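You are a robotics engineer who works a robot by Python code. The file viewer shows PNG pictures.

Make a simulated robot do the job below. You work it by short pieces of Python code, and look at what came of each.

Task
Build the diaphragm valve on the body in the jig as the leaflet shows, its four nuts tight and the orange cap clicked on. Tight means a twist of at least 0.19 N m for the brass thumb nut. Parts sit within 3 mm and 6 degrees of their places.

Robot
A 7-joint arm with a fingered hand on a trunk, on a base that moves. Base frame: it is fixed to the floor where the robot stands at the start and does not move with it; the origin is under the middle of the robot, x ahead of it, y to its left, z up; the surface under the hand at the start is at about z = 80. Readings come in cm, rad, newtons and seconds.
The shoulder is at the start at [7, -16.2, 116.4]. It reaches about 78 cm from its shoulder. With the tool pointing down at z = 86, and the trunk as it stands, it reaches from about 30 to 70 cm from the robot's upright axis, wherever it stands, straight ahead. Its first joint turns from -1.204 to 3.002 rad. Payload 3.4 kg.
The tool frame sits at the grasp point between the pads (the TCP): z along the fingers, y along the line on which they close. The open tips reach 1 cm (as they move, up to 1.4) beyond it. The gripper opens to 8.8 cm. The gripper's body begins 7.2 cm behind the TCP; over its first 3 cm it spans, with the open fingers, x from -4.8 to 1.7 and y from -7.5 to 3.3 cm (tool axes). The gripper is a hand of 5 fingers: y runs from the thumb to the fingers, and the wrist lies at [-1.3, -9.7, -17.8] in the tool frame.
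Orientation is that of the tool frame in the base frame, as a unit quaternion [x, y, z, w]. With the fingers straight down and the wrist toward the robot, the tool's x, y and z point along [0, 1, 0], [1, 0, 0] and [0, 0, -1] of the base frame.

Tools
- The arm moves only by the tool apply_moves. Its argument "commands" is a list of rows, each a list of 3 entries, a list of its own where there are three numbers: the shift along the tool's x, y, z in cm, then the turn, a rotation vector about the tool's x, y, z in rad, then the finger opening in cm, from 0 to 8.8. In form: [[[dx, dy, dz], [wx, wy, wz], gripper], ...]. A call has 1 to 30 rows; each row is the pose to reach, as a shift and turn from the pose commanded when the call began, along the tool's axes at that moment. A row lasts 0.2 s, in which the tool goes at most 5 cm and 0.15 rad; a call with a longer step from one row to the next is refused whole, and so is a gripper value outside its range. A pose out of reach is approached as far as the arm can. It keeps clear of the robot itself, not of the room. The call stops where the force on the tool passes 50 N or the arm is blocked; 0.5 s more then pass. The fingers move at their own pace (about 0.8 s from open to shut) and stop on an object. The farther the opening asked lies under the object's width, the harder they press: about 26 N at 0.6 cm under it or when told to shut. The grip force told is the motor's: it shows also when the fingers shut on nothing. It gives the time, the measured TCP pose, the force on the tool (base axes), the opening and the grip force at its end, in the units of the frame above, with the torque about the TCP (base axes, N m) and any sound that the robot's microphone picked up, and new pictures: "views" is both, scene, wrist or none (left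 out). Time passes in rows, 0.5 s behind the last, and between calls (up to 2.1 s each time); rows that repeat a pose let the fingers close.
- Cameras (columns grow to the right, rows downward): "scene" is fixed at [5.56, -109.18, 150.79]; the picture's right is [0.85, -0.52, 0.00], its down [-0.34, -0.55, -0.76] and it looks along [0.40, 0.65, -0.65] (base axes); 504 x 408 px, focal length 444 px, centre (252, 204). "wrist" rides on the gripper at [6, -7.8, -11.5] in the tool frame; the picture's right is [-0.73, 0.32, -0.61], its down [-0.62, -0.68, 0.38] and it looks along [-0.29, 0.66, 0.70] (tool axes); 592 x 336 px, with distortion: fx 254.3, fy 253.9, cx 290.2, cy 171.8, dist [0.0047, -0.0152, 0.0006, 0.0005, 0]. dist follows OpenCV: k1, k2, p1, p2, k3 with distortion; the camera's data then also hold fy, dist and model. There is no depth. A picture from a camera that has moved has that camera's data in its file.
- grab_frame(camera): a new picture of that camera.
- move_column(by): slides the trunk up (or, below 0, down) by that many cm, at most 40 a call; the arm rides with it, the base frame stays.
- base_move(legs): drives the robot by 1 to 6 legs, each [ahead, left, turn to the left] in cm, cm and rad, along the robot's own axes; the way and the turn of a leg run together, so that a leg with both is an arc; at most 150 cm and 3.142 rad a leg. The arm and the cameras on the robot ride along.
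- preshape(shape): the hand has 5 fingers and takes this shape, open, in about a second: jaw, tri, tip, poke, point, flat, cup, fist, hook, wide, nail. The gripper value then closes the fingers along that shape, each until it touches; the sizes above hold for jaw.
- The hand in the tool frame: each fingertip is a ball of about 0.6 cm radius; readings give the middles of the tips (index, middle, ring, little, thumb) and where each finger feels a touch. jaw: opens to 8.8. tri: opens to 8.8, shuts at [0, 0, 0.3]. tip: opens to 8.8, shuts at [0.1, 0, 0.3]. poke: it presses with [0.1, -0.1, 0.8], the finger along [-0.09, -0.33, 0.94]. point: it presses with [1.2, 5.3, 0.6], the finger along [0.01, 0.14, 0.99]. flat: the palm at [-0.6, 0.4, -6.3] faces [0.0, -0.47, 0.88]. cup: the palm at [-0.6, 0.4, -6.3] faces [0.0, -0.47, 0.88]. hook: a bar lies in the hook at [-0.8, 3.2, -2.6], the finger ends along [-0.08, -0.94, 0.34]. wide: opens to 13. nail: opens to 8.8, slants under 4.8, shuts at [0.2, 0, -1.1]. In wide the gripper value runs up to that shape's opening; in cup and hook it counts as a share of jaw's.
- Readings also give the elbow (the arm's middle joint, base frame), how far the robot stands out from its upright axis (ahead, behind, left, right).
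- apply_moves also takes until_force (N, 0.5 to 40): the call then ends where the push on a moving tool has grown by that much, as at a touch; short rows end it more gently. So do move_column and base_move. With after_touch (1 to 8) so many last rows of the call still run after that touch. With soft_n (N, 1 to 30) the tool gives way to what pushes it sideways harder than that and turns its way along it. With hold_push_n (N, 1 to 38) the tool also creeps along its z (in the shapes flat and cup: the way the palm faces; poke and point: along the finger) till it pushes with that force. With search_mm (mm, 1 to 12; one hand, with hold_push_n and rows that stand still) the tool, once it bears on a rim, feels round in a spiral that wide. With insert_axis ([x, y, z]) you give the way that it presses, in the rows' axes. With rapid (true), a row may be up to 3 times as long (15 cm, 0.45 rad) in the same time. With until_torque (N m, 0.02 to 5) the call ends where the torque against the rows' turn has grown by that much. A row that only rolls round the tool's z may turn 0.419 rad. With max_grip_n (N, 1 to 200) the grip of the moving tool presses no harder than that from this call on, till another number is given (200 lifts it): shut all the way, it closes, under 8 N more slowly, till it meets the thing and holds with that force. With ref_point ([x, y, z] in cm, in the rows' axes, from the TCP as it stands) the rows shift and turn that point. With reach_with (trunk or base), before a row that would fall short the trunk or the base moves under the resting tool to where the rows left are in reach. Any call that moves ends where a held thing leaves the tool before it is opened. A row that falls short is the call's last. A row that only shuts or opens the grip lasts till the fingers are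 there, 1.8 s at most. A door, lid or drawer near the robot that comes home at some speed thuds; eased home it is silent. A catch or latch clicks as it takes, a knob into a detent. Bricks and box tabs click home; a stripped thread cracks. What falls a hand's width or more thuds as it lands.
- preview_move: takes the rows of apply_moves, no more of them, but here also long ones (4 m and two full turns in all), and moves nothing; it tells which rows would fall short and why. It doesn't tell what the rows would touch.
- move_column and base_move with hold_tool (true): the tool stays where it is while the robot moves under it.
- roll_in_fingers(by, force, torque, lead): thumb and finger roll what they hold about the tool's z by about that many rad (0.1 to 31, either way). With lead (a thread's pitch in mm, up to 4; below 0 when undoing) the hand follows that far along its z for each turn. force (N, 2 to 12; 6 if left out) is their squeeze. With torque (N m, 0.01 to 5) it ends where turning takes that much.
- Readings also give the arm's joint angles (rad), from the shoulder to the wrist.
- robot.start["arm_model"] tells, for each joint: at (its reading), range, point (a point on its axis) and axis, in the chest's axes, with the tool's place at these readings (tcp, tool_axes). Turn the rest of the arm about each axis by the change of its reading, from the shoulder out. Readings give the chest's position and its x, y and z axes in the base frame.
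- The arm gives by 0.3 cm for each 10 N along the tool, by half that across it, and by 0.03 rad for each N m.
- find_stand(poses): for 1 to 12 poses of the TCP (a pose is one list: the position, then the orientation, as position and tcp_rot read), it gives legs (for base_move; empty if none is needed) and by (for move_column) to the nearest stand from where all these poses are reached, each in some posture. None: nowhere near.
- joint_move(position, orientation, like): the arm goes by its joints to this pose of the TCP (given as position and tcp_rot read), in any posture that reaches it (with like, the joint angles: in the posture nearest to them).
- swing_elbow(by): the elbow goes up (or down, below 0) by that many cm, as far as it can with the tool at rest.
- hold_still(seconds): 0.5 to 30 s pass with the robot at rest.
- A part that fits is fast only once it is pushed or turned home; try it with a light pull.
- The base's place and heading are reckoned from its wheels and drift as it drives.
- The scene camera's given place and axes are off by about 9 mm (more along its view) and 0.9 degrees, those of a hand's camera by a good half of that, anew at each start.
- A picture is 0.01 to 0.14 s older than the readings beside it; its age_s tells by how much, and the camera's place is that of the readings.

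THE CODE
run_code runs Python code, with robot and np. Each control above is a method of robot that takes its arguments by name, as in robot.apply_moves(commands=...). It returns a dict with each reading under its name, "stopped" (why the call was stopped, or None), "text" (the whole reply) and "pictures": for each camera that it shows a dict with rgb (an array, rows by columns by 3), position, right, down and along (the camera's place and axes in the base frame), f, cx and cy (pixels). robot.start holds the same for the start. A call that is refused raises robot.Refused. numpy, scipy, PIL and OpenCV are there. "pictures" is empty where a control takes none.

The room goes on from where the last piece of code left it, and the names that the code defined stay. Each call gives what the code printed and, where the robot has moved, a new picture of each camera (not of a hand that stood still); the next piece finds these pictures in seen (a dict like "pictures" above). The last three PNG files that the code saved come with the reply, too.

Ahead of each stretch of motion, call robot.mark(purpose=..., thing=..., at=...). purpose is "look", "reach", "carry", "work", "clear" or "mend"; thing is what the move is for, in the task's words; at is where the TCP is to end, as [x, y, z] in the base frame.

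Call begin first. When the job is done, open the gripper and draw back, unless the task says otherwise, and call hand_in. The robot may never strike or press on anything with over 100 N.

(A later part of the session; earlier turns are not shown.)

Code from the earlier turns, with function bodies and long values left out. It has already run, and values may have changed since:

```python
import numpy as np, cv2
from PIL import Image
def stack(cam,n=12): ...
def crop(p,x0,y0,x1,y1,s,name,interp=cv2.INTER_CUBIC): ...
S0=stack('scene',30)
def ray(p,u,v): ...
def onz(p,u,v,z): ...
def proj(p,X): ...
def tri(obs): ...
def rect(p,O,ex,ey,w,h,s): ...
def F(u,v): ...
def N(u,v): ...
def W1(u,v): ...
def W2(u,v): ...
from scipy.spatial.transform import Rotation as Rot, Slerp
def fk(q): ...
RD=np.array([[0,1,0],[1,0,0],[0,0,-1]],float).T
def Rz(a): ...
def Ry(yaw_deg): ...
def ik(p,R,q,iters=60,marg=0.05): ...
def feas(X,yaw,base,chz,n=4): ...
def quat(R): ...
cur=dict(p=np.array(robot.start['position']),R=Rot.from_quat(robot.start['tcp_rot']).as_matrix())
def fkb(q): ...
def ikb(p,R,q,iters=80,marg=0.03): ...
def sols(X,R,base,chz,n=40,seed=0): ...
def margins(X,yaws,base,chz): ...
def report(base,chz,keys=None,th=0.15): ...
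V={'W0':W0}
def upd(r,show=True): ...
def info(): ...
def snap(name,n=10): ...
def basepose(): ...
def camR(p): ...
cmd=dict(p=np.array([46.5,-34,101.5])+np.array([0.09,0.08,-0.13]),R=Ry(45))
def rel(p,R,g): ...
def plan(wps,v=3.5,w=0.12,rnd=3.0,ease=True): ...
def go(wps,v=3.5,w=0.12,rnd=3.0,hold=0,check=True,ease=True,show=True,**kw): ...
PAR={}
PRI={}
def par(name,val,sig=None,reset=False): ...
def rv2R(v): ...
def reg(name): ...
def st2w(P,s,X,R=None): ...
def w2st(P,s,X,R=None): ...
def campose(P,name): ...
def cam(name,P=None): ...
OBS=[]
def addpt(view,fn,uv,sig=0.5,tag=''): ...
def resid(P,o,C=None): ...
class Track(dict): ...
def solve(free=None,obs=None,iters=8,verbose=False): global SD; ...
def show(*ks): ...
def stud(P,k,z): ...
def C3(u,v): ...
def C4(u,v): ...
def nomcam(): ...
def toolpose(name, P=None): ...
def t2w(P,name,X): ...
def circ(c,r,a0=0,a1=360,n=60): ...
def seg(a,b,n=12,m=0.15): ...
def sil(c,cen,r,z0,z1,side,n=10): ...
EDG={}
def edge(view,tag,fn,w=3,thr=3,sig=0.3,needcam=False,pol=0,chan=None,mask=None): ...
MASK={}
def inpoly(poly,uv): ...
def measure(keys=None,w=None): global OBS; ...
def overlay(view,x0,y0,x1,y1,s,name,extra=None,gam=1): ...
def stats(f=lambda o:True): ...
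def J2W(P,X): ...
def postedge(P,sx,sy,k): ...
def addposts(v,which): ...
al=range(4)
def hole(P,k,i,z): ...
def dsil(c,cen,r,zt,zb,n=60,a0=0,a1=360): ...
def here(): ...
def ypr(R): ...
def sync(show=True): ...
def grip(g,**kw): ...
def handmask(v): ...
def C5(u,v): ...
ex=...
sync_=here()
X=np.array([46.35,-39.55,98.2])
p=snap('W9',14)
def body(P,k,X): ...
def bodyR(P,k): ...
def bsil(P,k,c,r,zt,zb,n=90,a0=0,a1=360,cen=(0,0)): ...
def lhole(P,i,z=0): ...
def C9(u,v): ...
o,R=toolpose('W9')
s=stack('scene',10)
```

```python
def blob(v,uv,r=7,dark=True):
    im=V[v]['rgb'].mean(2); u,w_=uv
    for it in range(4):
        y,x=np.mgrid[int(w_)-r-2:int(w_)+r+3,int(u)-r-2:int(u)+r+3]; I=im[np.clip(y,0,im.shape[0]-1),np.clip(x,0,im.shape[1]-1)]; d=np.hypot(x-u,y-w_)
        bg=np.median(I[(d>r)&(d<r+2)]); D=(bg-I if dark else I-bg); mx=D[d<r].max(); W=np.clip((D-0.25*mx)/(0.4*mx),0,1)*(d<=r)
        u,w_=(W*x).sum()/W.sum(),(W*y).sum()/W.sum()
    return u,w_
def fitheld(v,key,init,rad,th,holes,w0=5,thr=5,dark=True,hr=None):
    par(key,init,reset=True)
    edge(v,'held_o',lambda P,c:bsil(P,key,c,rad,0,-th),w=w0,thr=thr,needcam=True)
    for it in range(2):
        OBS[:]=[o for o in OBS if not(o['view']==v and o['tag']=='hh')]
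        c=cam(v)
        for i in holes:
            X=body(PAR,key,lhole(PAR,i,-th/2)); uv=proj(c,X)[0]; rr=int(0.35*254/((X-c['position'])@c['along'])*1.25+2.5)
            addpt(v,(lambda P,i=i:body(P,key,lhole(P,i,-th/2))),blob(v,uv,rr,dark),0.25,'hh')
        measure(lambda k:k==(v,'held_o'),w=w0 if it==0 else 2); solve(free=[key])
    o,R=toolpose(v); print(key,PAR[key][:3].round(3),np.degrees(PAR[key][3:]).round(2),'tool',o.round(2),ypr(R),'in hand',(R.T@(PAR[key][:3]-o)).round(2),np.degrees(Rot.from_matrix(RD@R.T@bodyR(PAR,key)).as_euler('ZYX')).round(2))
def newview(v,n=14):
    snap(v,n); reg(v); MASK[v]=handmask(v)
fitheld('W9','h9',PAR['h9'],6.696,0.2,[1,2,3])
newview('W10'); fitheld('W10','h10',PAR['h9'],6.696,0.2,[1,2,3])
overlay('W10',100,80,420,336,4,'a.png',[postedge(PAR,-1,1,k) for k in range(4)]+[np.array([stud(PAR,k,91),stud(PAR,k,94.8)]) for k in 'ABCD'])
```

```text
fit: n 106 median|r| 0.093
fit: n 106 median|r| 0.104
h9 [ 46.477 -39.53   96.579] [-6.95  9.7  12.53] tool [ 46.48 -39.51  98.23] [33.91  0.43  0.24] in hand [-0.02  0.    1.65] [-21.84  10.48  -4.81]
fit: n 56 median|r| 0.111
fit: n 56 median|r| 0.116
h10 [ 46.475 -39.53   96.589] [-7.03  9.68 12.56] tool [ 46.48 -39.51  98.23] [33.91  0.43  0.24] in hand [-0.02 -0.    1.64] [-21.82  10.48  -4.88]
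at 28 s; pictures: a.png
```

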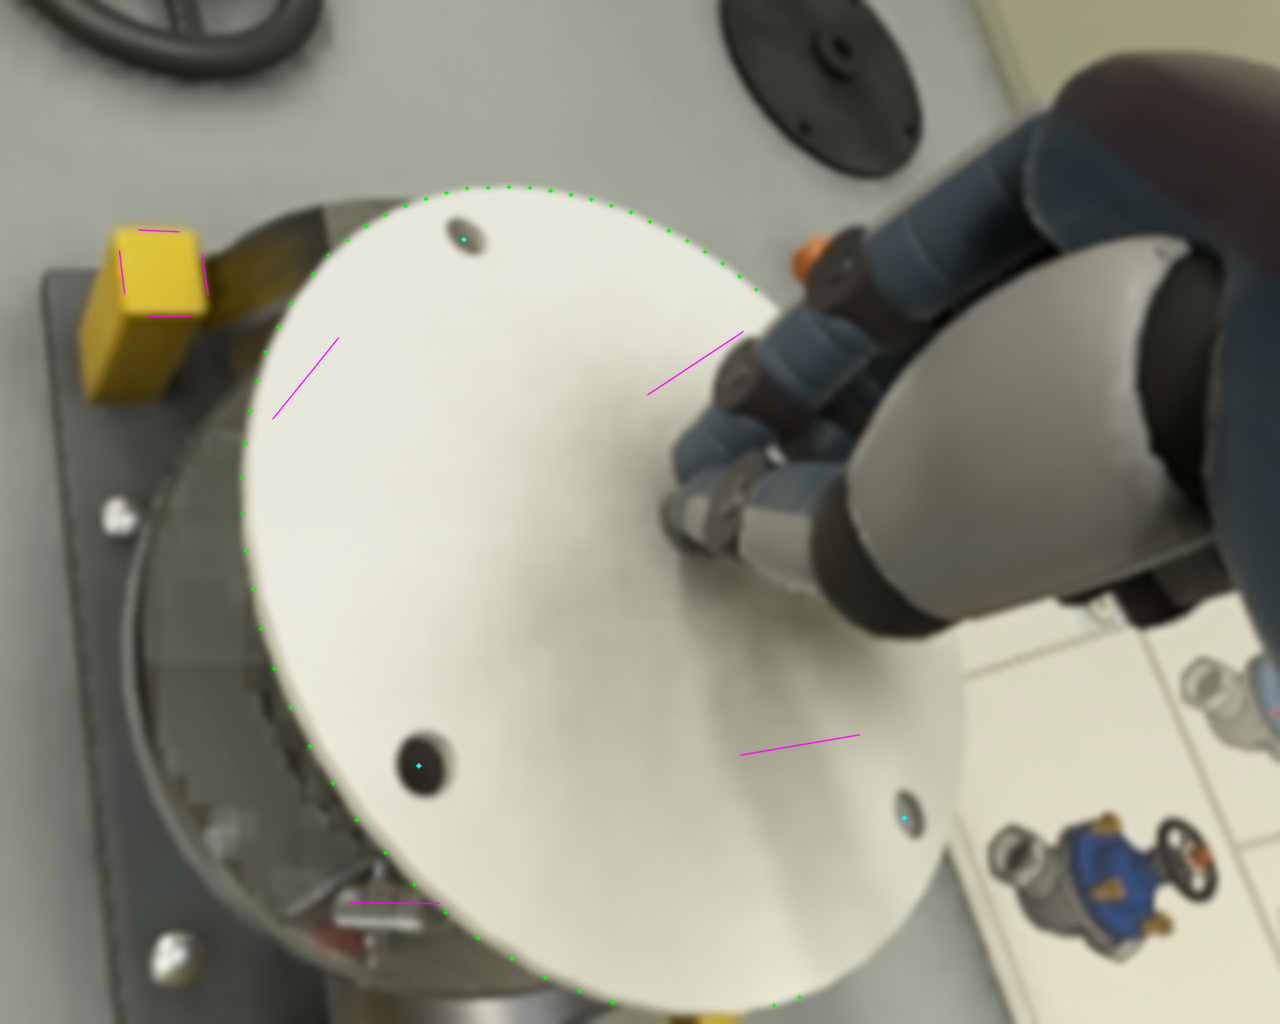

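```python
def target_for(v,key,Xt,ang,stand=None):
    # tool pose (stand frame) that brings the held body to Xt, level, at angle ang
    o,R=toolpose(v); Q=Rz(ang)@bodyR(PAR,key).T
    return w2st(PAR,cur['stand'] if stand is None else stand,np.array(Xt)+Q@(o-PAR[key][:3]),Q@R)
sync()
Xt,Rt=target_for('W10','h10',[*PAR['valve'][:2],95.7],PAR['valve'][2]); print(Xt,ypr(Rt))
r=go([(Xt+[0,0,0.6],Rt,0),(Xt,Rt,0)],v=1,w=0.08,rnd=2,hold=1); info()
newview('W11'); 
o,R=toolpose('W11'); fitheld('W11','h11',[*PAR['valve'][:2],95.7,0,0,PAR['valve'][2]],6.696,0.1,[1,2,3])
STUDS=lambda: [np.array([stud(PAR,k,91),stud(PAR,k,94.77)]) for k in 'ABCD']+[circ(stud(PAR,k,94.77),0.28,0,359) for k in 'ABCD']
overlay('W11',100,80,420,336,4,'a.png',[postedge(PAR,-1,1,k) for k in range(4)]+STUDS())
```

```text
sync: actual [ 46.48 -39.51  98.23] [33.91  0.43  0.24] minus cmd [0.13 0.04 0.03] [-0.04  0.49 -0.09]
[ 46.15776047 -39.81623057  97.30987024] [ 54.51 -11.53   0.68]
t 30.2 p [46.23, -39.83, 97.17] ypr [ 54.95 -11.7    0.69] F [0.2, -0.5, -1.0] M [-0.01, 0.01, 0.02] g 0.21 15.3 stop None
    touch : [None, [-0.7, 0.7, 0.32], None, None, [0.34, -0.03, 0.2]]
    joints allow a turn about the tool's z of : [3.142, -1.745]
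    shape tri
    fingertips [[0.67, 0.25, 0.32], [-0.95, 0.79, 0.44], [-2.07, -0.38, -5.5], [-3.01, -0.56, -5.87], [0.28, -0.34, 0.09]]
    joint angles [1.279, 1.297, -1.361, 1.984, 1.791, -0.737, -0.422]
    elbow [17.9, -65.31, 113.73]
    robot x, y, heading [0.26, -19.94, 0.003]
    chest position [0.05, -20.48, 116.41]
fit: n 60 median|r| 0.139
fit: n 56 median|r| 0.099
h11 [ 46.371 -39.655  95.562] [ 1.08  3.46 31.79] tool [ 46.26 -39.92  97.22] [ 54.78 -11.71   0.64] in hand [ 0.04 -0.06  1.68] [-23.7   12.87  -2.51]
at 30 s; pictures: scene, wrist, a.png
```

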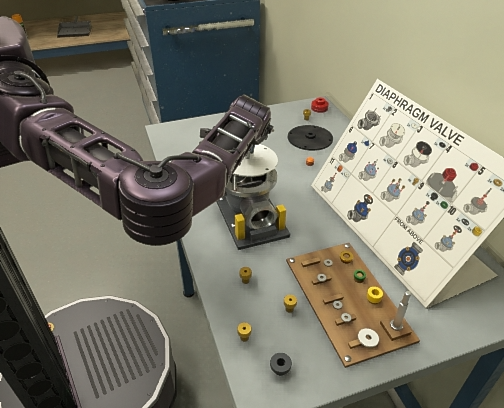

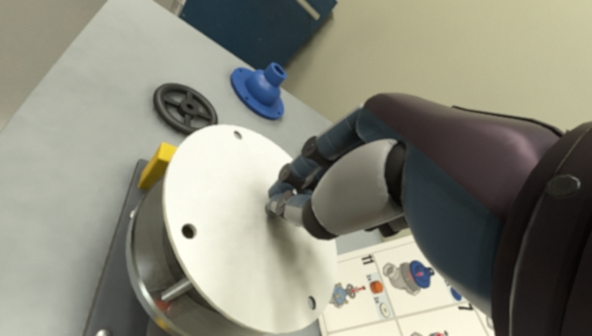

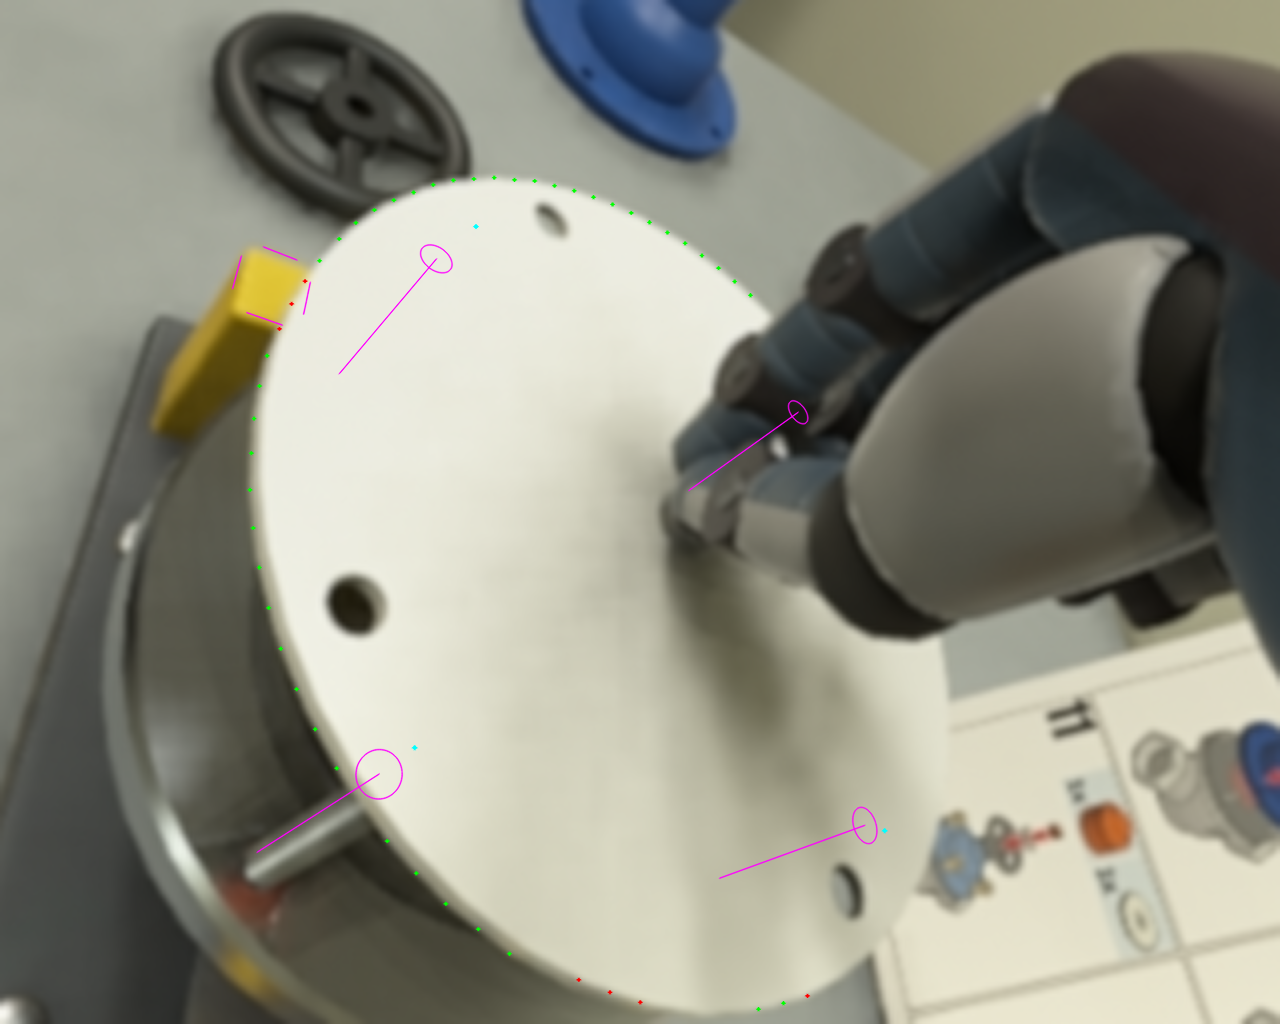

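```python
init=PAR['h11'].copy(); c=cam('W11')
H=[onz(c,*C9(*uv),95.6) for uv in [(551,219),(354,605),(847,891)]]; print([np.degrees(np.arctan2(*(h[:2]-init[:2])[::-1])) for h in H])
init[5]=np.arctan2(*(H[1][:2]-init[:2])[::-1])+np.pi
fitheld('W11','h11',init,6.696,0.1,[1,2,3],w0=2.5)
overlay('W11',130,240,230,336,11,'a.png',STUDS(),gam=0.7)
overlay('W10',130,240,230,336,11,'b.png',STUDS(),gam=0.7)
s=stack('scene',10); crop(s,200,110,300,210,10,'c.png')
```

```text
[np.float64(103.01111134347866), np.float64(-165.9877734032281), np.float64(-75.73826937230481)]
fit: n 57 median|r| 0.136
fit: n 56 median|r| 0.131
h11 [ 46.363 -39.665  95.591] [ 0.88  3.41 14.39] tool [ 46.26 -39.92  97.22] [ 54.78 -11.71   0.64] in hand [ 0.04 -0.06  1.65] [-41.46  11.53  -6.5 ]
at 30 s; pictures: a.png, b.png, c.png
```

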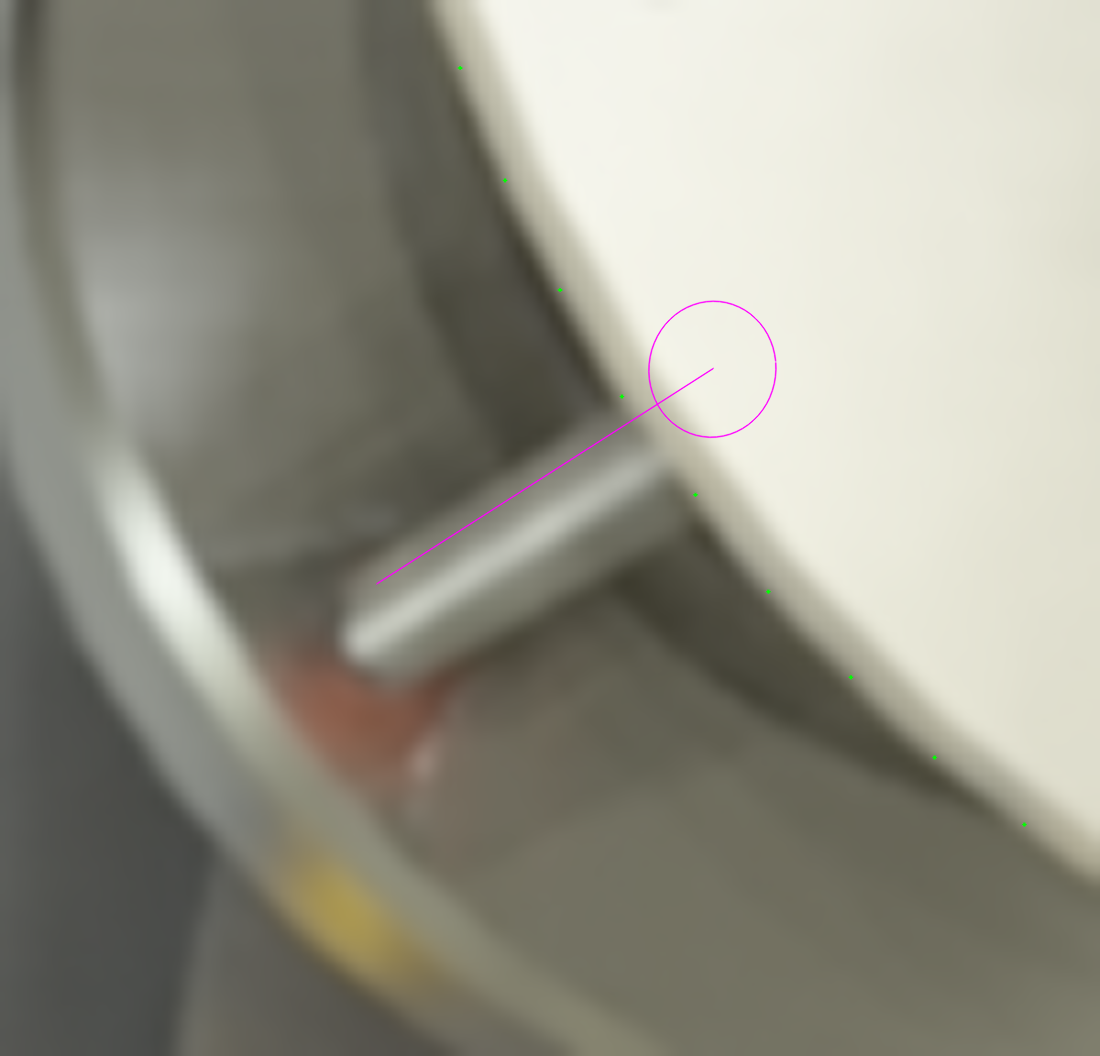

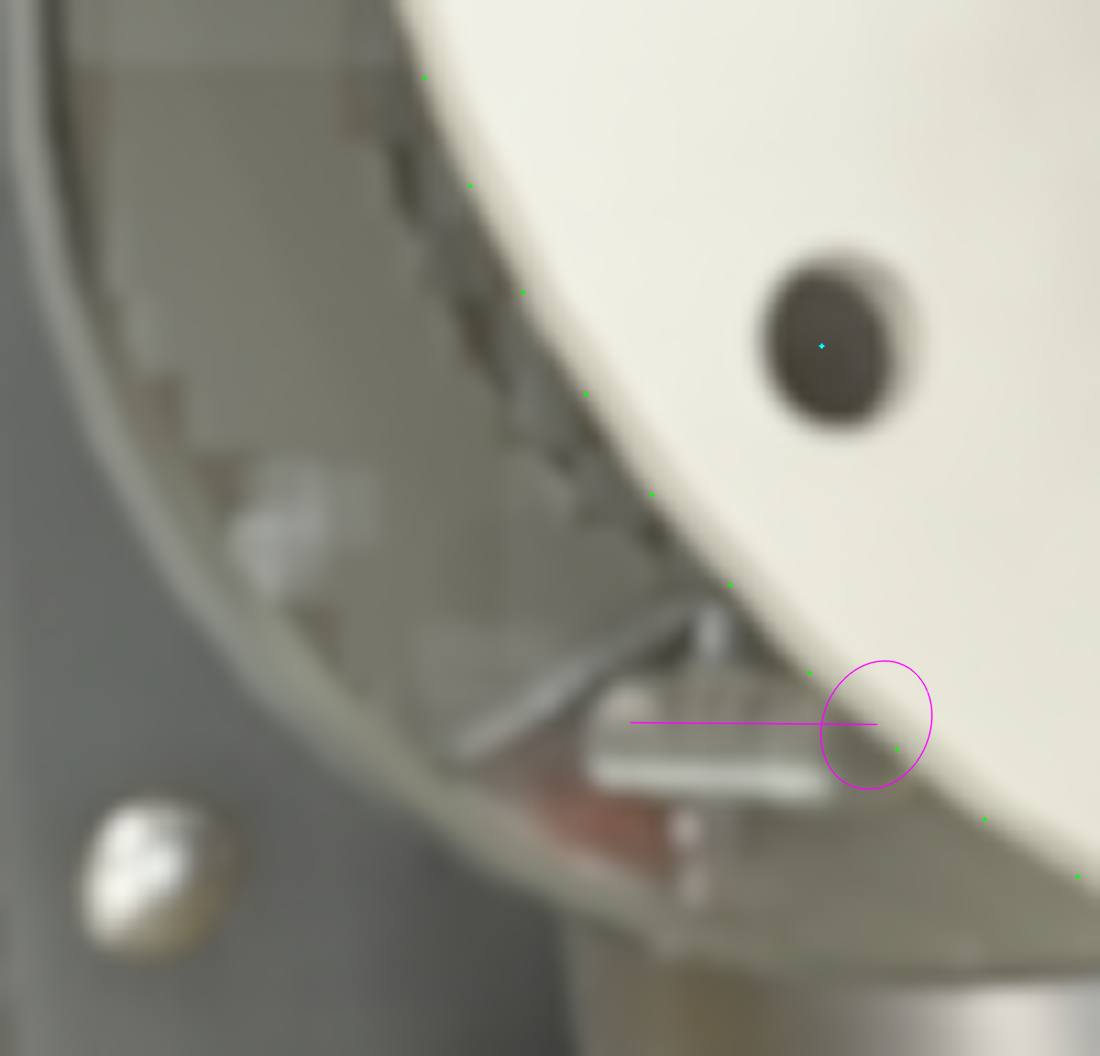

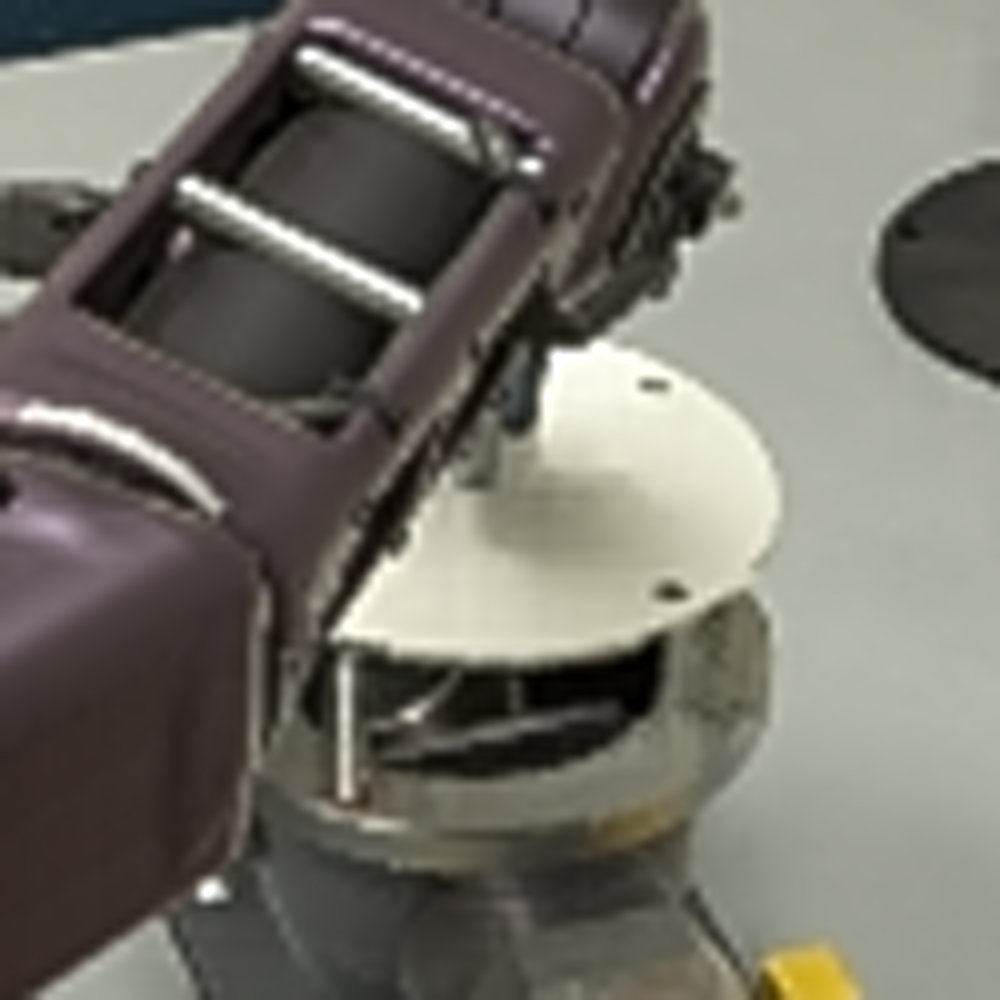

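```python
def shift(a,b,box):
    x0,y0,x1,y1=box; A=a['rgb'][y0:y1,x0:x1].mean(2).astype(np.float32); B=b['rgb'][y0:y1,x0:x1].mean(2).astype(np.float32)
    M=np.eye(2,3,dtype=np.float32); cc,M=cv2.findTransformECC(A,B,M,cv2.MOTION_TRANSLATION,(3,100,1e-5),None,1); return round(cc,3),M[:,2].round(2)
for nm,box in dict(studD=(229,178,241,192),port=(248,208,278,230),flange=(225,186,275,200),post=(232,212,248,240),board=(290,245,380,330)).items(): print(nm,shift(S0,s,box))
def cropg(v,x0,y0,x1,y1,sc,ex):
    overlay(v,x0,y0,x1,y1,sc,'t.png',ex); return np.array(Image.open('t.png'))
tiles=[]
for v in ('W2','W3','W1'):
    row=[]
    for k in 'ABCD':
        uv=proj(cam(v),stud(PAR,k,93))[0].astype(int); u0=int(np.clip(uv[0]-20,0,550)); v0=int(np.clip(uv[1]-20,0,296))
        row.append(cropg(v,u0,v0,u0+40,v0+40,10,[circ(stud(PAR,k,z),0.3,0,359) for z in (91.0,94.77)]))
    tiles.append(np.hstack(row))
Image.fromarray(np.vstack(tiles)).save('a.png')
```

```text
studD (0.819, array([-0.1 ,  0.13], dtype=float32))
port (0.956, array([0.06, 0.02], dtype=float32))
flange (0.932, array([-0.19,  0.16], dtype=float32))
post (0.99, array([-0.08,  0.02], dtype=float32))
board (0.961, array([-0.06,  0.03], dtype=float32))
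at 30 s; pictures: t.png, a.png
```

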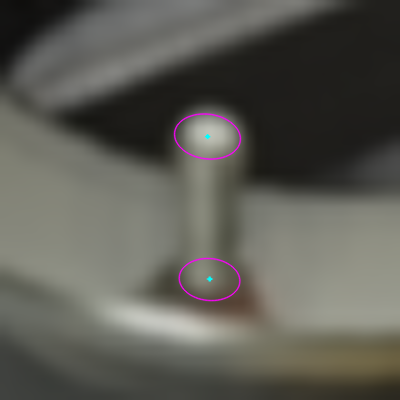

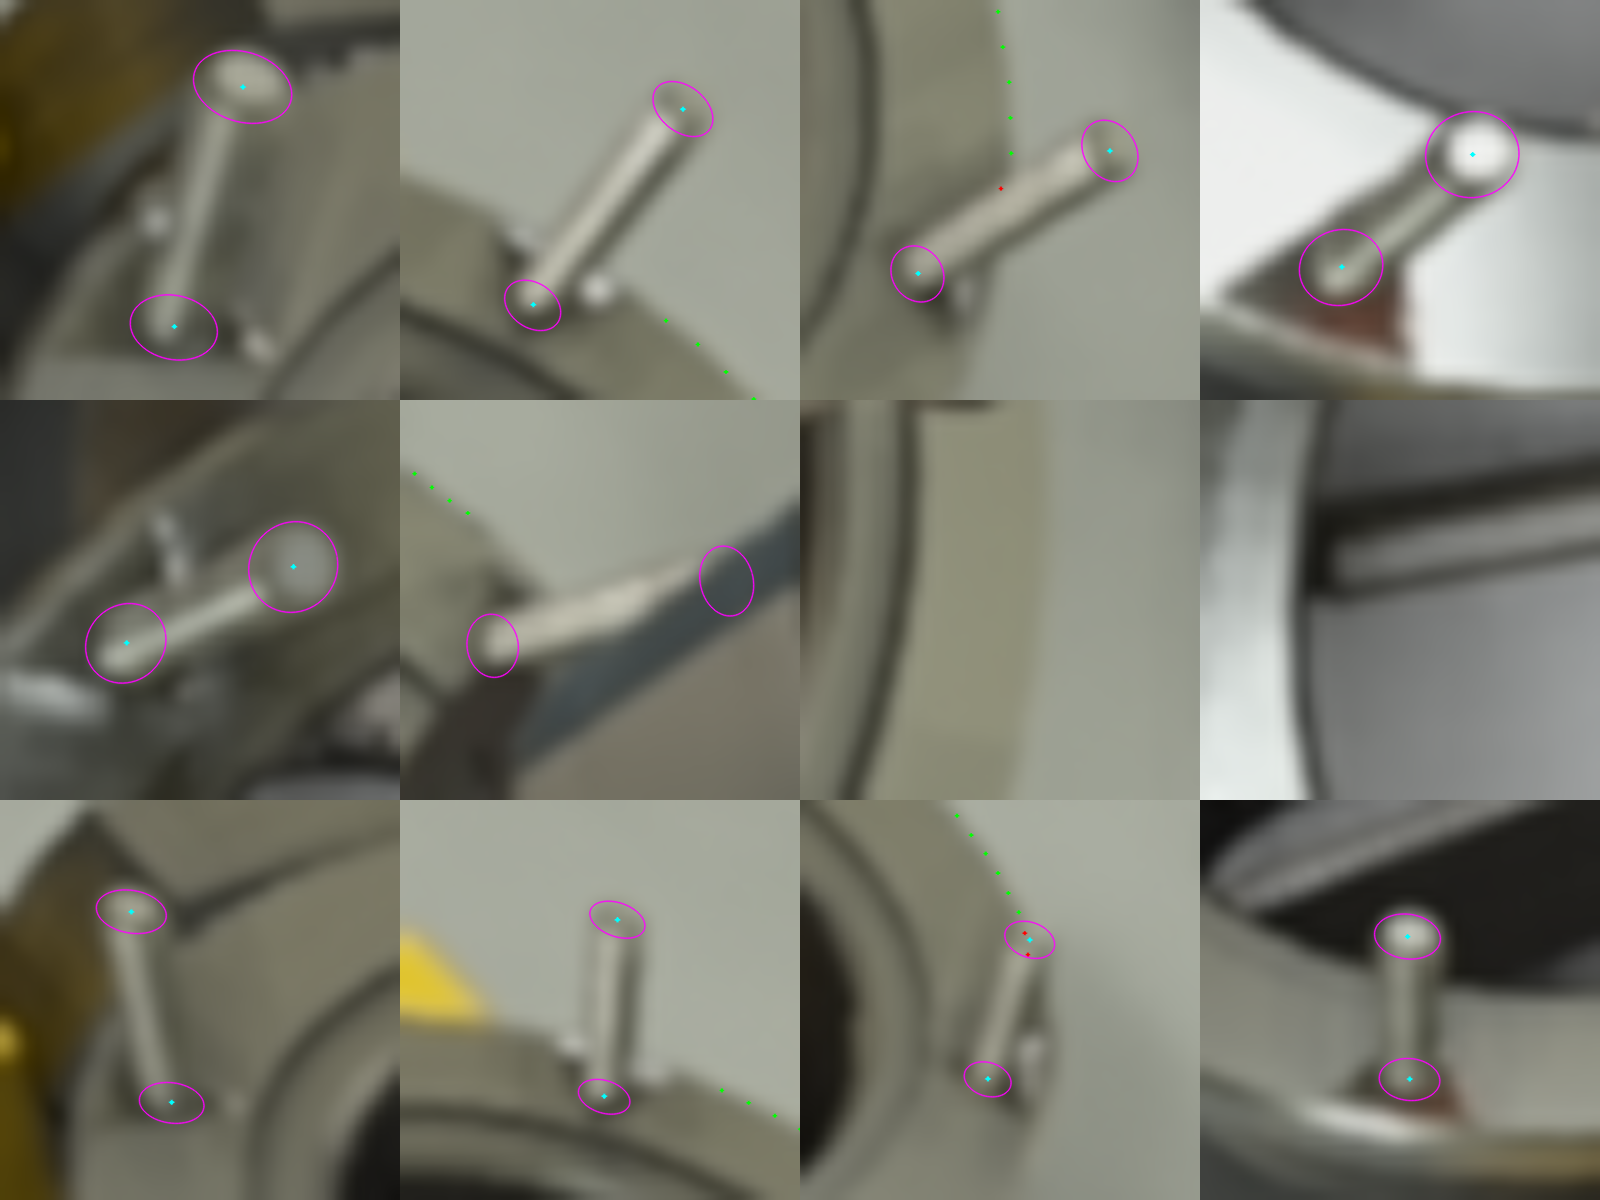

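```python
def dropview(v):
    for k in [k for k in EDG if k[0]==v]: EDG.pop(k)
    OBS[:]=[o for o in OBS if o['view']!=v]
def droptag(v,tag):
    EDG.pop((v,tag),None); OBS[:]=[o for o in OBS if not(o['view']==v and o['tag']==tag)]
dropview('W10'); droptag('W9','white_o')
def torus(c,cen,Rm,r,n=70,side=1):
    X=circ(cen,Rm,n=n); rad=(X-np.array(cen))/Rm; t=np.c_[-rad[:,1],rad[:,0],0*rad[:,0]]; d=X-c['position']; nn=np.cross(t,d); nn/=np.linalg.norm(nn,axis=1)[:,None]
    nn*=np.sign((nn*rad).sum(1))[:,None]*side; return X+r*nn
par('wheel',[49.0,-16.5,81.0,4.7,0.55]); par('bon',[65.0,-4.4,np.radians(42)]); par('bond',[6.7,81.2])
PAR['wheel'][:2]=PAR['wheelhub'][:2]; PAR['bon'][:2]=(PAR['blue_h2'][:2]+PAR['blue_h3'][:2])/2; PAR['bond'][1]=PAR['blue_h1'][2]
print(PAR['wheelhub'],PAR['blue_h1'],PAR['blue_h2'],PAR['blue_h3'])
def discmask(v,key,r=6.9): return cv2.convexHull(proj(cam(v),body(PAR,key,circ([0,0,-0.1],r+0.15))).astype(np.float32))[:,0]
DM={'W9':[discmask('W9','h9')],'W11':[discmask('W11','h11')]}
for v in ('W0','W2','W3','W9','W11'):
    edge(v,'wheel_o',lambda P,c:torus(c,P['wheel'][:3],P['wheel'][3],P['wheel'][4]),w=4,thr=8,needcam=True,mask=DM.get(v))
for v in ('W0','W3','W9','W11'):
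    edge(v,'bon_o',lambda P,c:dsil(c,P['bon'],P['bond'][0],P['bond'][1],P['table'][0],60,90,350),w=3,thr=8,needcam=True,chan=[1,0,-1])
edge('W9','black_o',lambda P,c:dsil(c,P['black'],P['bd'][0],P['bd'][1],P['table'][0]),w=2.5,thr=8,needcam=True)
addposts('W9',[(-1,1,al)]); addposts('W11',[(-1,1,[0,2,3])])
for k in [k for k in EDG if k[0]=='W11' and k[1].startswith('post')]: EDG[k]['mask']=DM['W11']
def studsil(v,k,z0,z1,sides=(1,-1),w=2.5):
    for sd in sides: edge(v,'stud%s%d'%(k,sd),(lambda P,c,sd=sd:sil(c,stud(P,k,0),0.3,z0,z1,sd,8)),w=w,thr=2,needcam=True)
for v in V:
    if 'v_'+v in PRI: PRI['v_'+v]=(np.zeros(6),np.array([.05,.05,.05,.002,.002,.002]))
def C11(u,v): return (130+(u+.5)/11-.5,240+(v+.5)/11-.5)
addpt('W11',lambda P:stud(P,'D',P['vd'][1]),C11(392,628),0.7,'man'); addpt('W9',lambda P:stud(P,'D',P['vd'][1]),C11(637,733),0.7,'man')
addpt('W11','wheelhub',C9(357,105),0.6); addpt('W11','blue_h1',C9(587,72),0.6); addpt('W11','blue_h2',C9(715,132),0.6)
addpt('W9','screw1',C9(123,516),0.8); addpt('W9','screw2',C11(160,877),0.8)
for it in range(2): measure(); solve(free=['wheel','bon','bond'])
for it in range(3): measure(w=2.5); solve()
show('he','valve','vd','jig','table','wheel','bon','bond','wd',*[k for k in PAR if k.startswith('v_')])
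overlay('W11',60,40,360,336,4,'a.png',STUDS()); overlay('W9',60,0,360,336,4,'b.png',STUDS())
```

```text
[ 49.03750333 -16.39069276  81.72833045] [61.15206275 -8.02780002 81.09582394] [69.34398768 -8.41509199 81.24653927] [61.29364669  0.09682093 81.30065733]
fit: n 468 median|r| 0.144
fit: n 544 median|r| 0.129
fit: n 2279 median|r| 0.085
fit: n 2279 median|r| 0.084
fit: n 2279 median|r| 0.084
he [ 0.0187  0.7302 -0.0945 -0.0123  0.0061 -0.006 ] +- [0.044 0.043 0.102 0.001 0.001 0.001]
valve [ 46.506 -39.538   0.581] +- [0.082 0.048 0.003]
vd [ 5.857 90.885 94.641] +- [0.008 0.104 0.101]
jig [ 46.523 -39.536  -0.205] +- [0.081 0.047 0.002]
table [80.29] +- [0.108]
wheel [ 49.172 -16.426  80.885   3.985   0.721] +- [0.082 0.059 0.1   0.024 0.021]
bon [65.63  -3.976  0.733] +- [   0.104    0.087 1000.   ]
bond [ 6.619 81.027] +- [0.016 0.112]
wd [ 6.687 80.494  0.348  0.48  82.89 ] +- [   0.009    0.093    0.003 1000.       0.113]
v_W0 [-0.0004 -0.0004  0.0434  0.0017 -0.0021 -0.    ] +- [0.05  0.05  0.034 0.001 0.001 0.002]
v_W1 [ 0.0058  0.0216 -0.0463  0.0015  0.0005  0.0004] +- [0.041 0.043 0.04  0.001 0.001 0.001]
v_W2 [-0.0429  0.0212  0.0254 -0.0013 -0.0013  0.0004] +- [0.027 0.029 0.026 0.001 0.001 0.001]
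v_W3 [ 0.025  -0.043   0.0108 -0.0016 -0.0005  0.0001] +- [0.03  0.03  0.031 0.001 0.001 0.001]
v_W4 [-0.0129 -0.0261  0.0076 -0.0012  0.0005 -0.0001] +- [0.045 0.042 0.032 0.001 0.001 0.002]
v_W5 [-0.     -0.      0.0037  0.0004 -0.0011  0.    ] +- [0.05  0.05  0.034 0.002 0.002 0.002]
v_W7 [0. 0. 0. 0. 0. 0.] +- 
v_W8 [0. 0. 0. 0. 0. 0.] +- 
v_W9 [ 0.0587 -0.0065 -0.088  -0.0012 -0.0005  0.0005] +- [0.025 0.028 0.034 0.001 0.001 0.001]
v_W10 [0. 0. 0. 0. 0. 0.] +- 
v_W11 [-0.0335  0.0325  0.0447 -0.      0.0028 -0.0009] +- [0.034 0.043 0.042 0.001 0.001 0.001]
at 30 s; pictures: a.png, b.png
```

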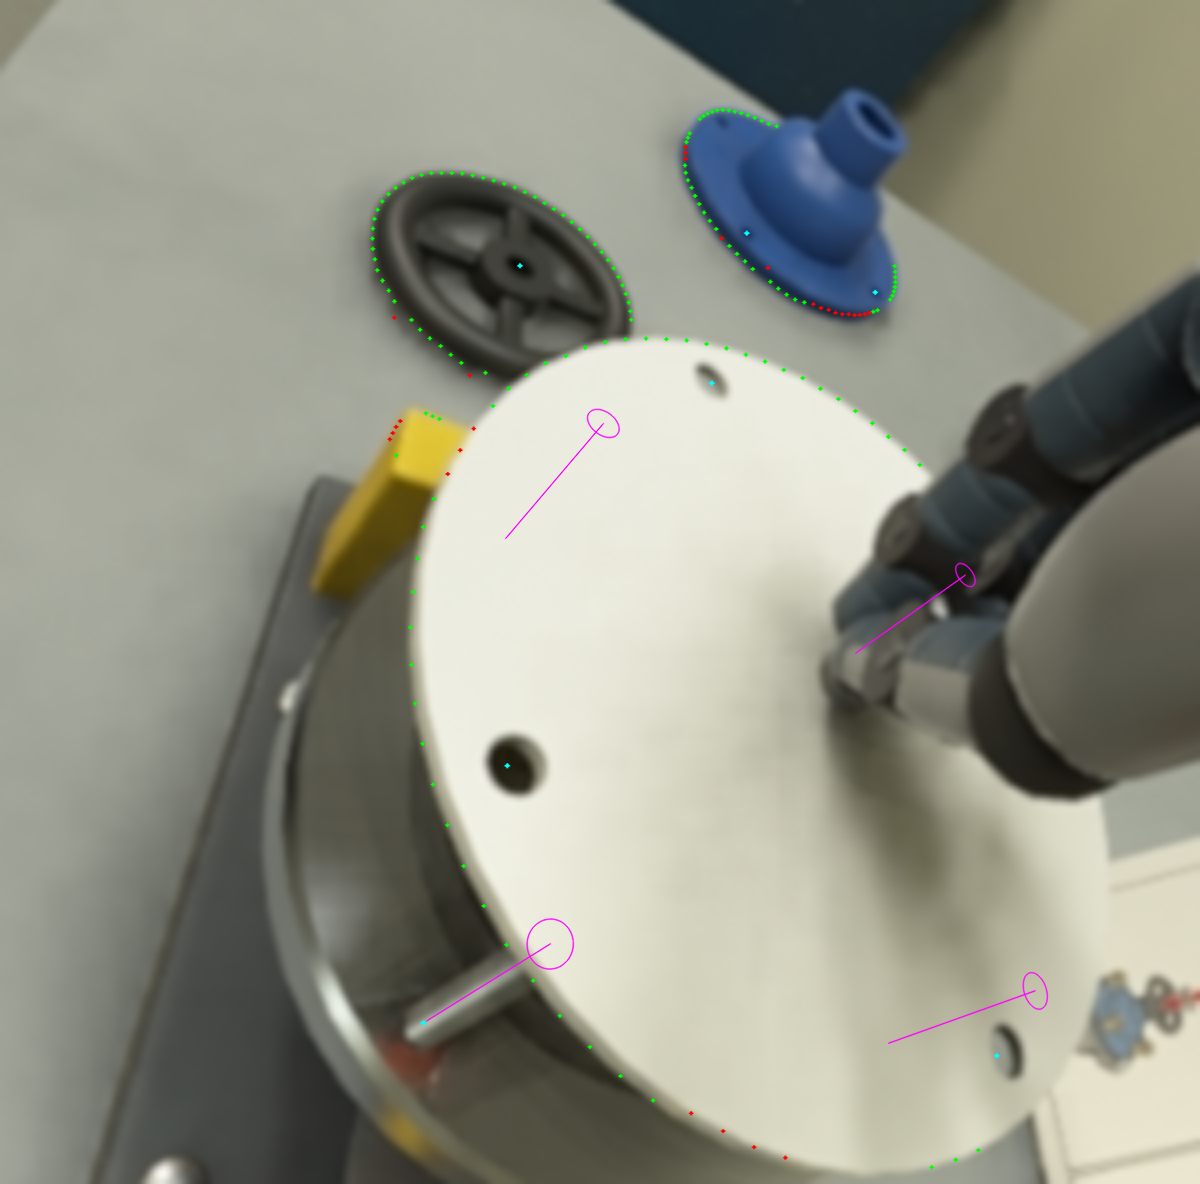

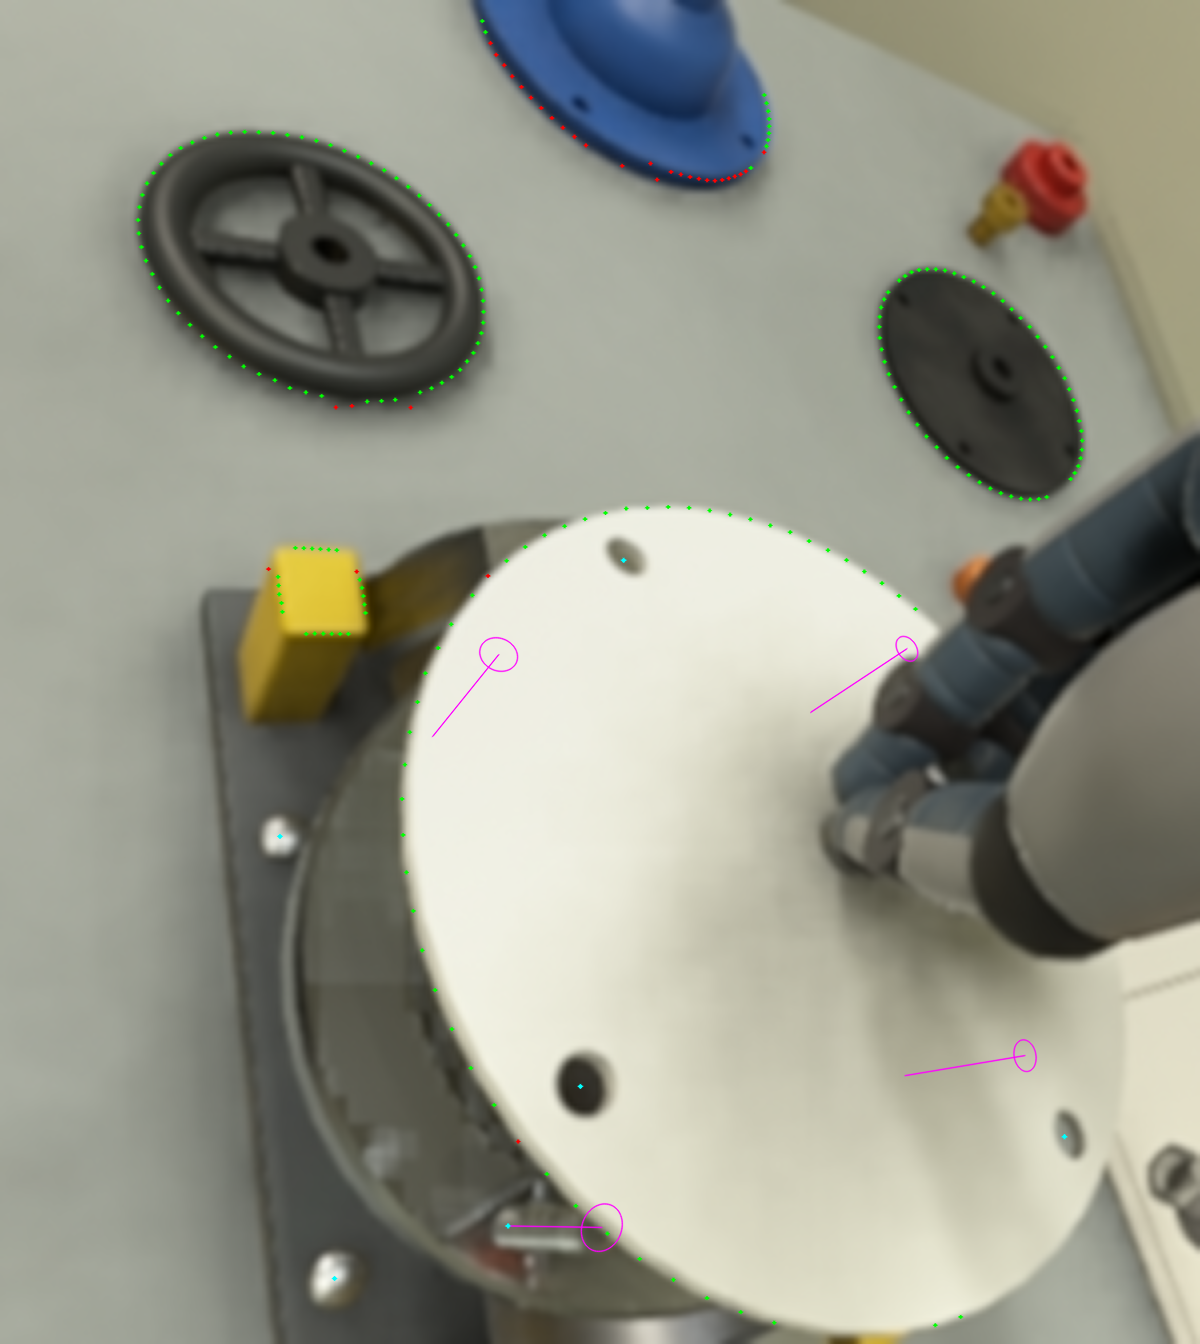

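```python
def gaps(key,th=0.3,top=None):
    top=PAR['vd'][2]+0.1 if top is None else top; n=bodyR(PAR,key)[:,2]; out=[]
    for k in 'BADC':
        s_=stud(PAR,k,top); out.append(round(float(-(s_-PAR[key][:3])@n-th),2))
    return out
fitheld('W9','h9',PAR['h9'],6.69,0.3,[1,2,3],w0=2.5); print(gaps('h9'))
fitheld('W11','h11',PAR['h11'],6.69,0.3,[1,2,3],w0=2.5); print(gaps('h11')); stats(lambda o:o['tag']=='held_o')
print([resid(PAR,o).round(2) for o in OBS if o['tag']=='hh'])
```

```text
fit: n 56 median|r| 0.13
fit: n 56 median|r| 0.137
h9 [ 46.721 -39.504  96.394] [-7.43  9.94 12.78] tool [ 46.54 -39.53  98.15] [33.94  0.44  0.16] in hand [-0.08  0.17  1.75] [-21.66  10.85  -5.1 ]
[0.1, 1.28, 2.61, 1.43]
fit: n 56 median|r| 0.129
fit: n 55 median|r| 0.126
h11 [ 46.5   -39.513  95.546] [ 0.31  4.   14.51] tool [ 46.2  -39.9   97.24] [ 54.7  -11.61   0.77] in hand [-0.04  0.14  1.76] [-41.37  12.1   -6.93]
[0.18, 0.75, 0.83, 0.25]
  W9 held_o 50 med -0.02 mad 0.11
  W11 held_o 49 med -0.02 mad 0.12
[array([-0.59,  1.16]), array([-0.15,  0.12]), array([-1.2 ,  0.66]), array([-0.45,  1.67]), array([-0.85,  0.02]), array([-3.06,  1.28])]
at 30 s; pictures: none, as the robot has not moved
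```

```python
cmd['p'],cmd['R']=toolpose('W11')
Xt,Rt=target_for('W11','h11',[*PAR['valve'][:2],96.1],PAR['valve'][2]); print(Xt,ypr(Rt))
r=go([(cmd['p']+[0,0,0.7],cmd['R'],0),(Xt,Rt,0)],v=0.5,w=0.06,rnd=2,hold=2); info()
newview('W12'); crop(V['W12'],100,80,420,336,4,'a.png')
```

```text
[ 46.23333787 -40.03203575  97.76867141] [ 74.28 -13.65  -2.78]
t 32.5 p [46.39, -39.94, 97.72] ypr [ 74.49 -13.74  -3.01] F [-0.9, -0.8, -1.2] M [0.06, 0.02, -0.02] g 0.21 15.1 stop None
    mean force : [-0.11, 0.04, -1.27]
    touch : [None, [-0.66, 0.71, 0.42], None, None, [0.24, -0.04, 0.16]]
    joints allow a turn about the tool's z of : [1.745, -1.396]
    shape tri
    fingertips [[0.67, 0.25, 0.32], [-0.95, 0.79, 0.44], [-2.07, -0.38, -5.5], [-3.01, -0.56, -5.87], [0.28, -0.34, 0.09]]
    joint angles [1.229, 1.232, -1.267, 1.817, 2.107, -0.93, -0.963]
    elbow [19.56, -64.39, 113.04]
    robot x, y, heading [0.26, -19.94, 0.003]
    chest position [0.06, -20.48, 116.41]
at 33 s; pictures: scene, wrist, a.png
```

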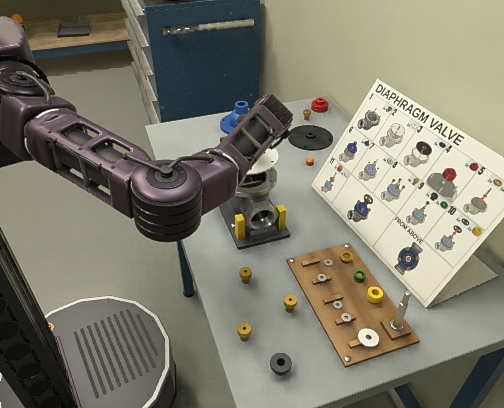

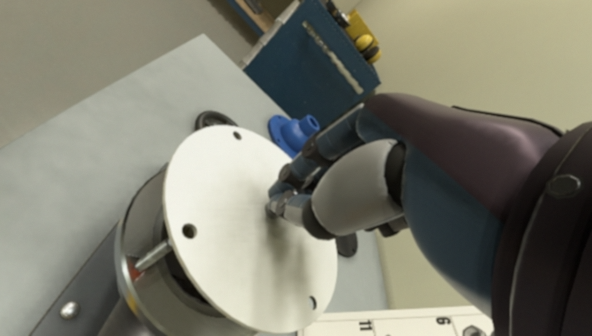

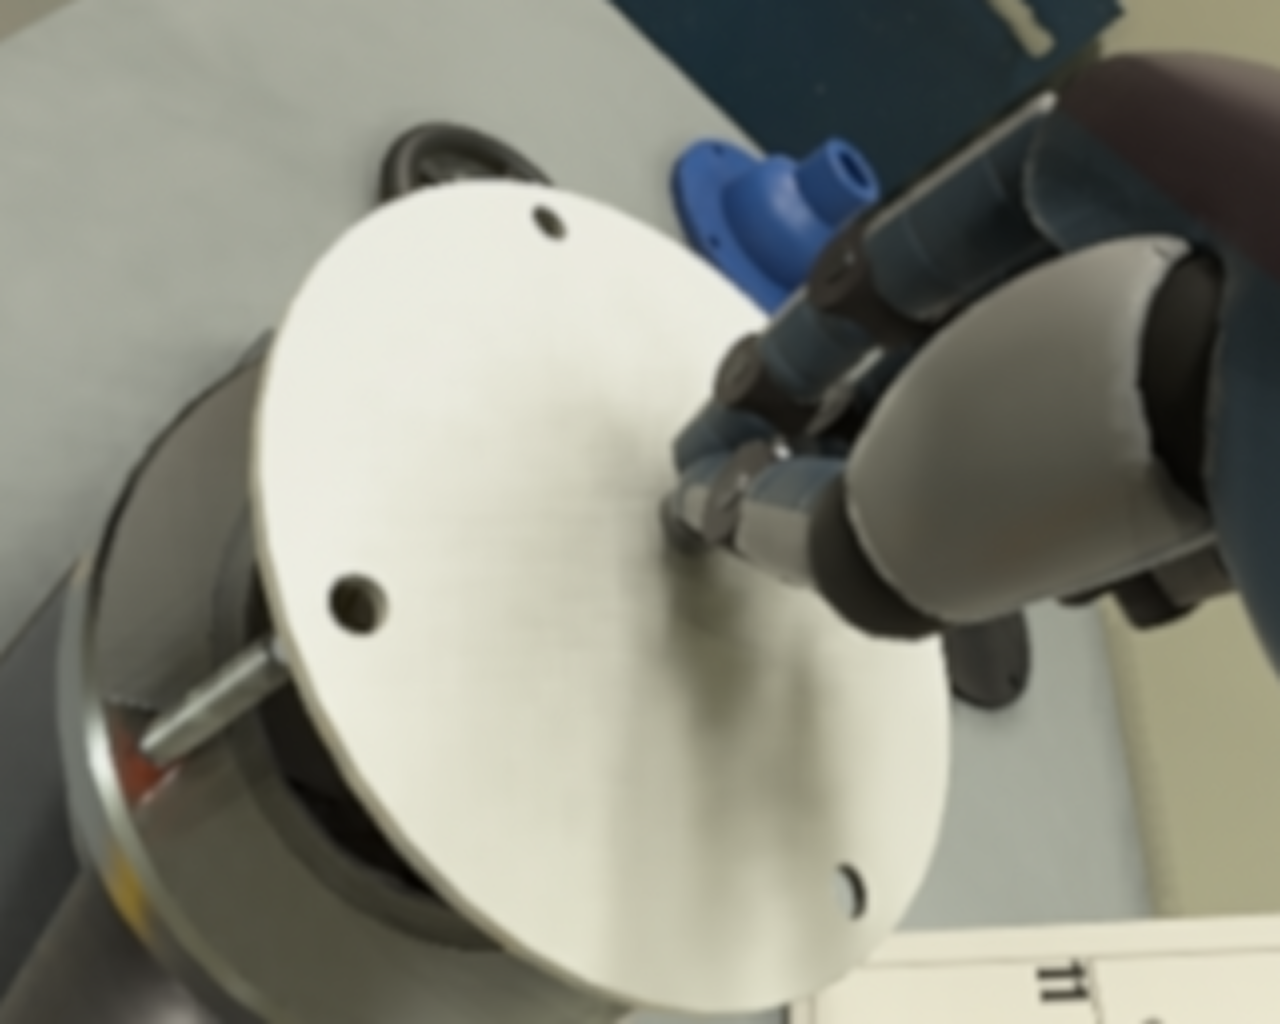

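```python
par('fb',[6.7,89.95]); par('pe',[6.1,80.3])
def camdir(v): return np.degrees(np.arctan2(*(cam(v)['position'][:2]-PAR['valve'][:2])[::-1]))
def addvalve(v,mask=None,span=50,w=3):
    a=camdir(v)
    edge(v,'fl_b',(lambda P,a=a:circ([*P['valve'][:2],P['fb'][1]],P['fb'][0],a-span,a+span,40)),w=w,thr=3,mask=mask,pol=0)
    edge(v,'plate_l',lambda P:J2W(P,seg([-P['pe'][0],-11.3,P['pe'][1]],[-P['pe'][0],11.3,P['pe'][1]],40,0.02)),w=w,thr=5,mask=mask)
fitheld('W12','h12',[*PAR['valve'][:2],96.1,0,0,PAR['valve'][2]],6.69,0.3,[1,2,3],w0=4)
ex=[circ([*PAR['valve'][:2],PAR['fb'][1]],PAR['fb'][0],0,359),circ([*PAR['valve'][:2],PAR['vd'][1]],6.55,0,359),J2W(PAR,seg([-6.1,-11.3,80.3],[-6.1,11.3,80.3],40,0.0))]+STUDS()+[body(PAR,'h12',circ(lhole(PAR,i),0.35,0,359)) for i in range(4)]
overlay('W12',20,110,350,336,5,'a.png',ex); overlay('W9',80,110,350,336,5,'b.png',ex[:3])
```

```text
fit: n 53 median|r| 0.207
fit: n 53 median|r| 0.21
h12 [ 46.595 -39.461  96.035] [-0.21  0.07 33.51] tool [ 46.31 -39.98  97.76] [ 74.5  -13.79  -2.95] in hand [-0.04  0.15  1.82] [-41.4   12.5   -7.04]
at 33 s; pictures: a.png, b.png
```

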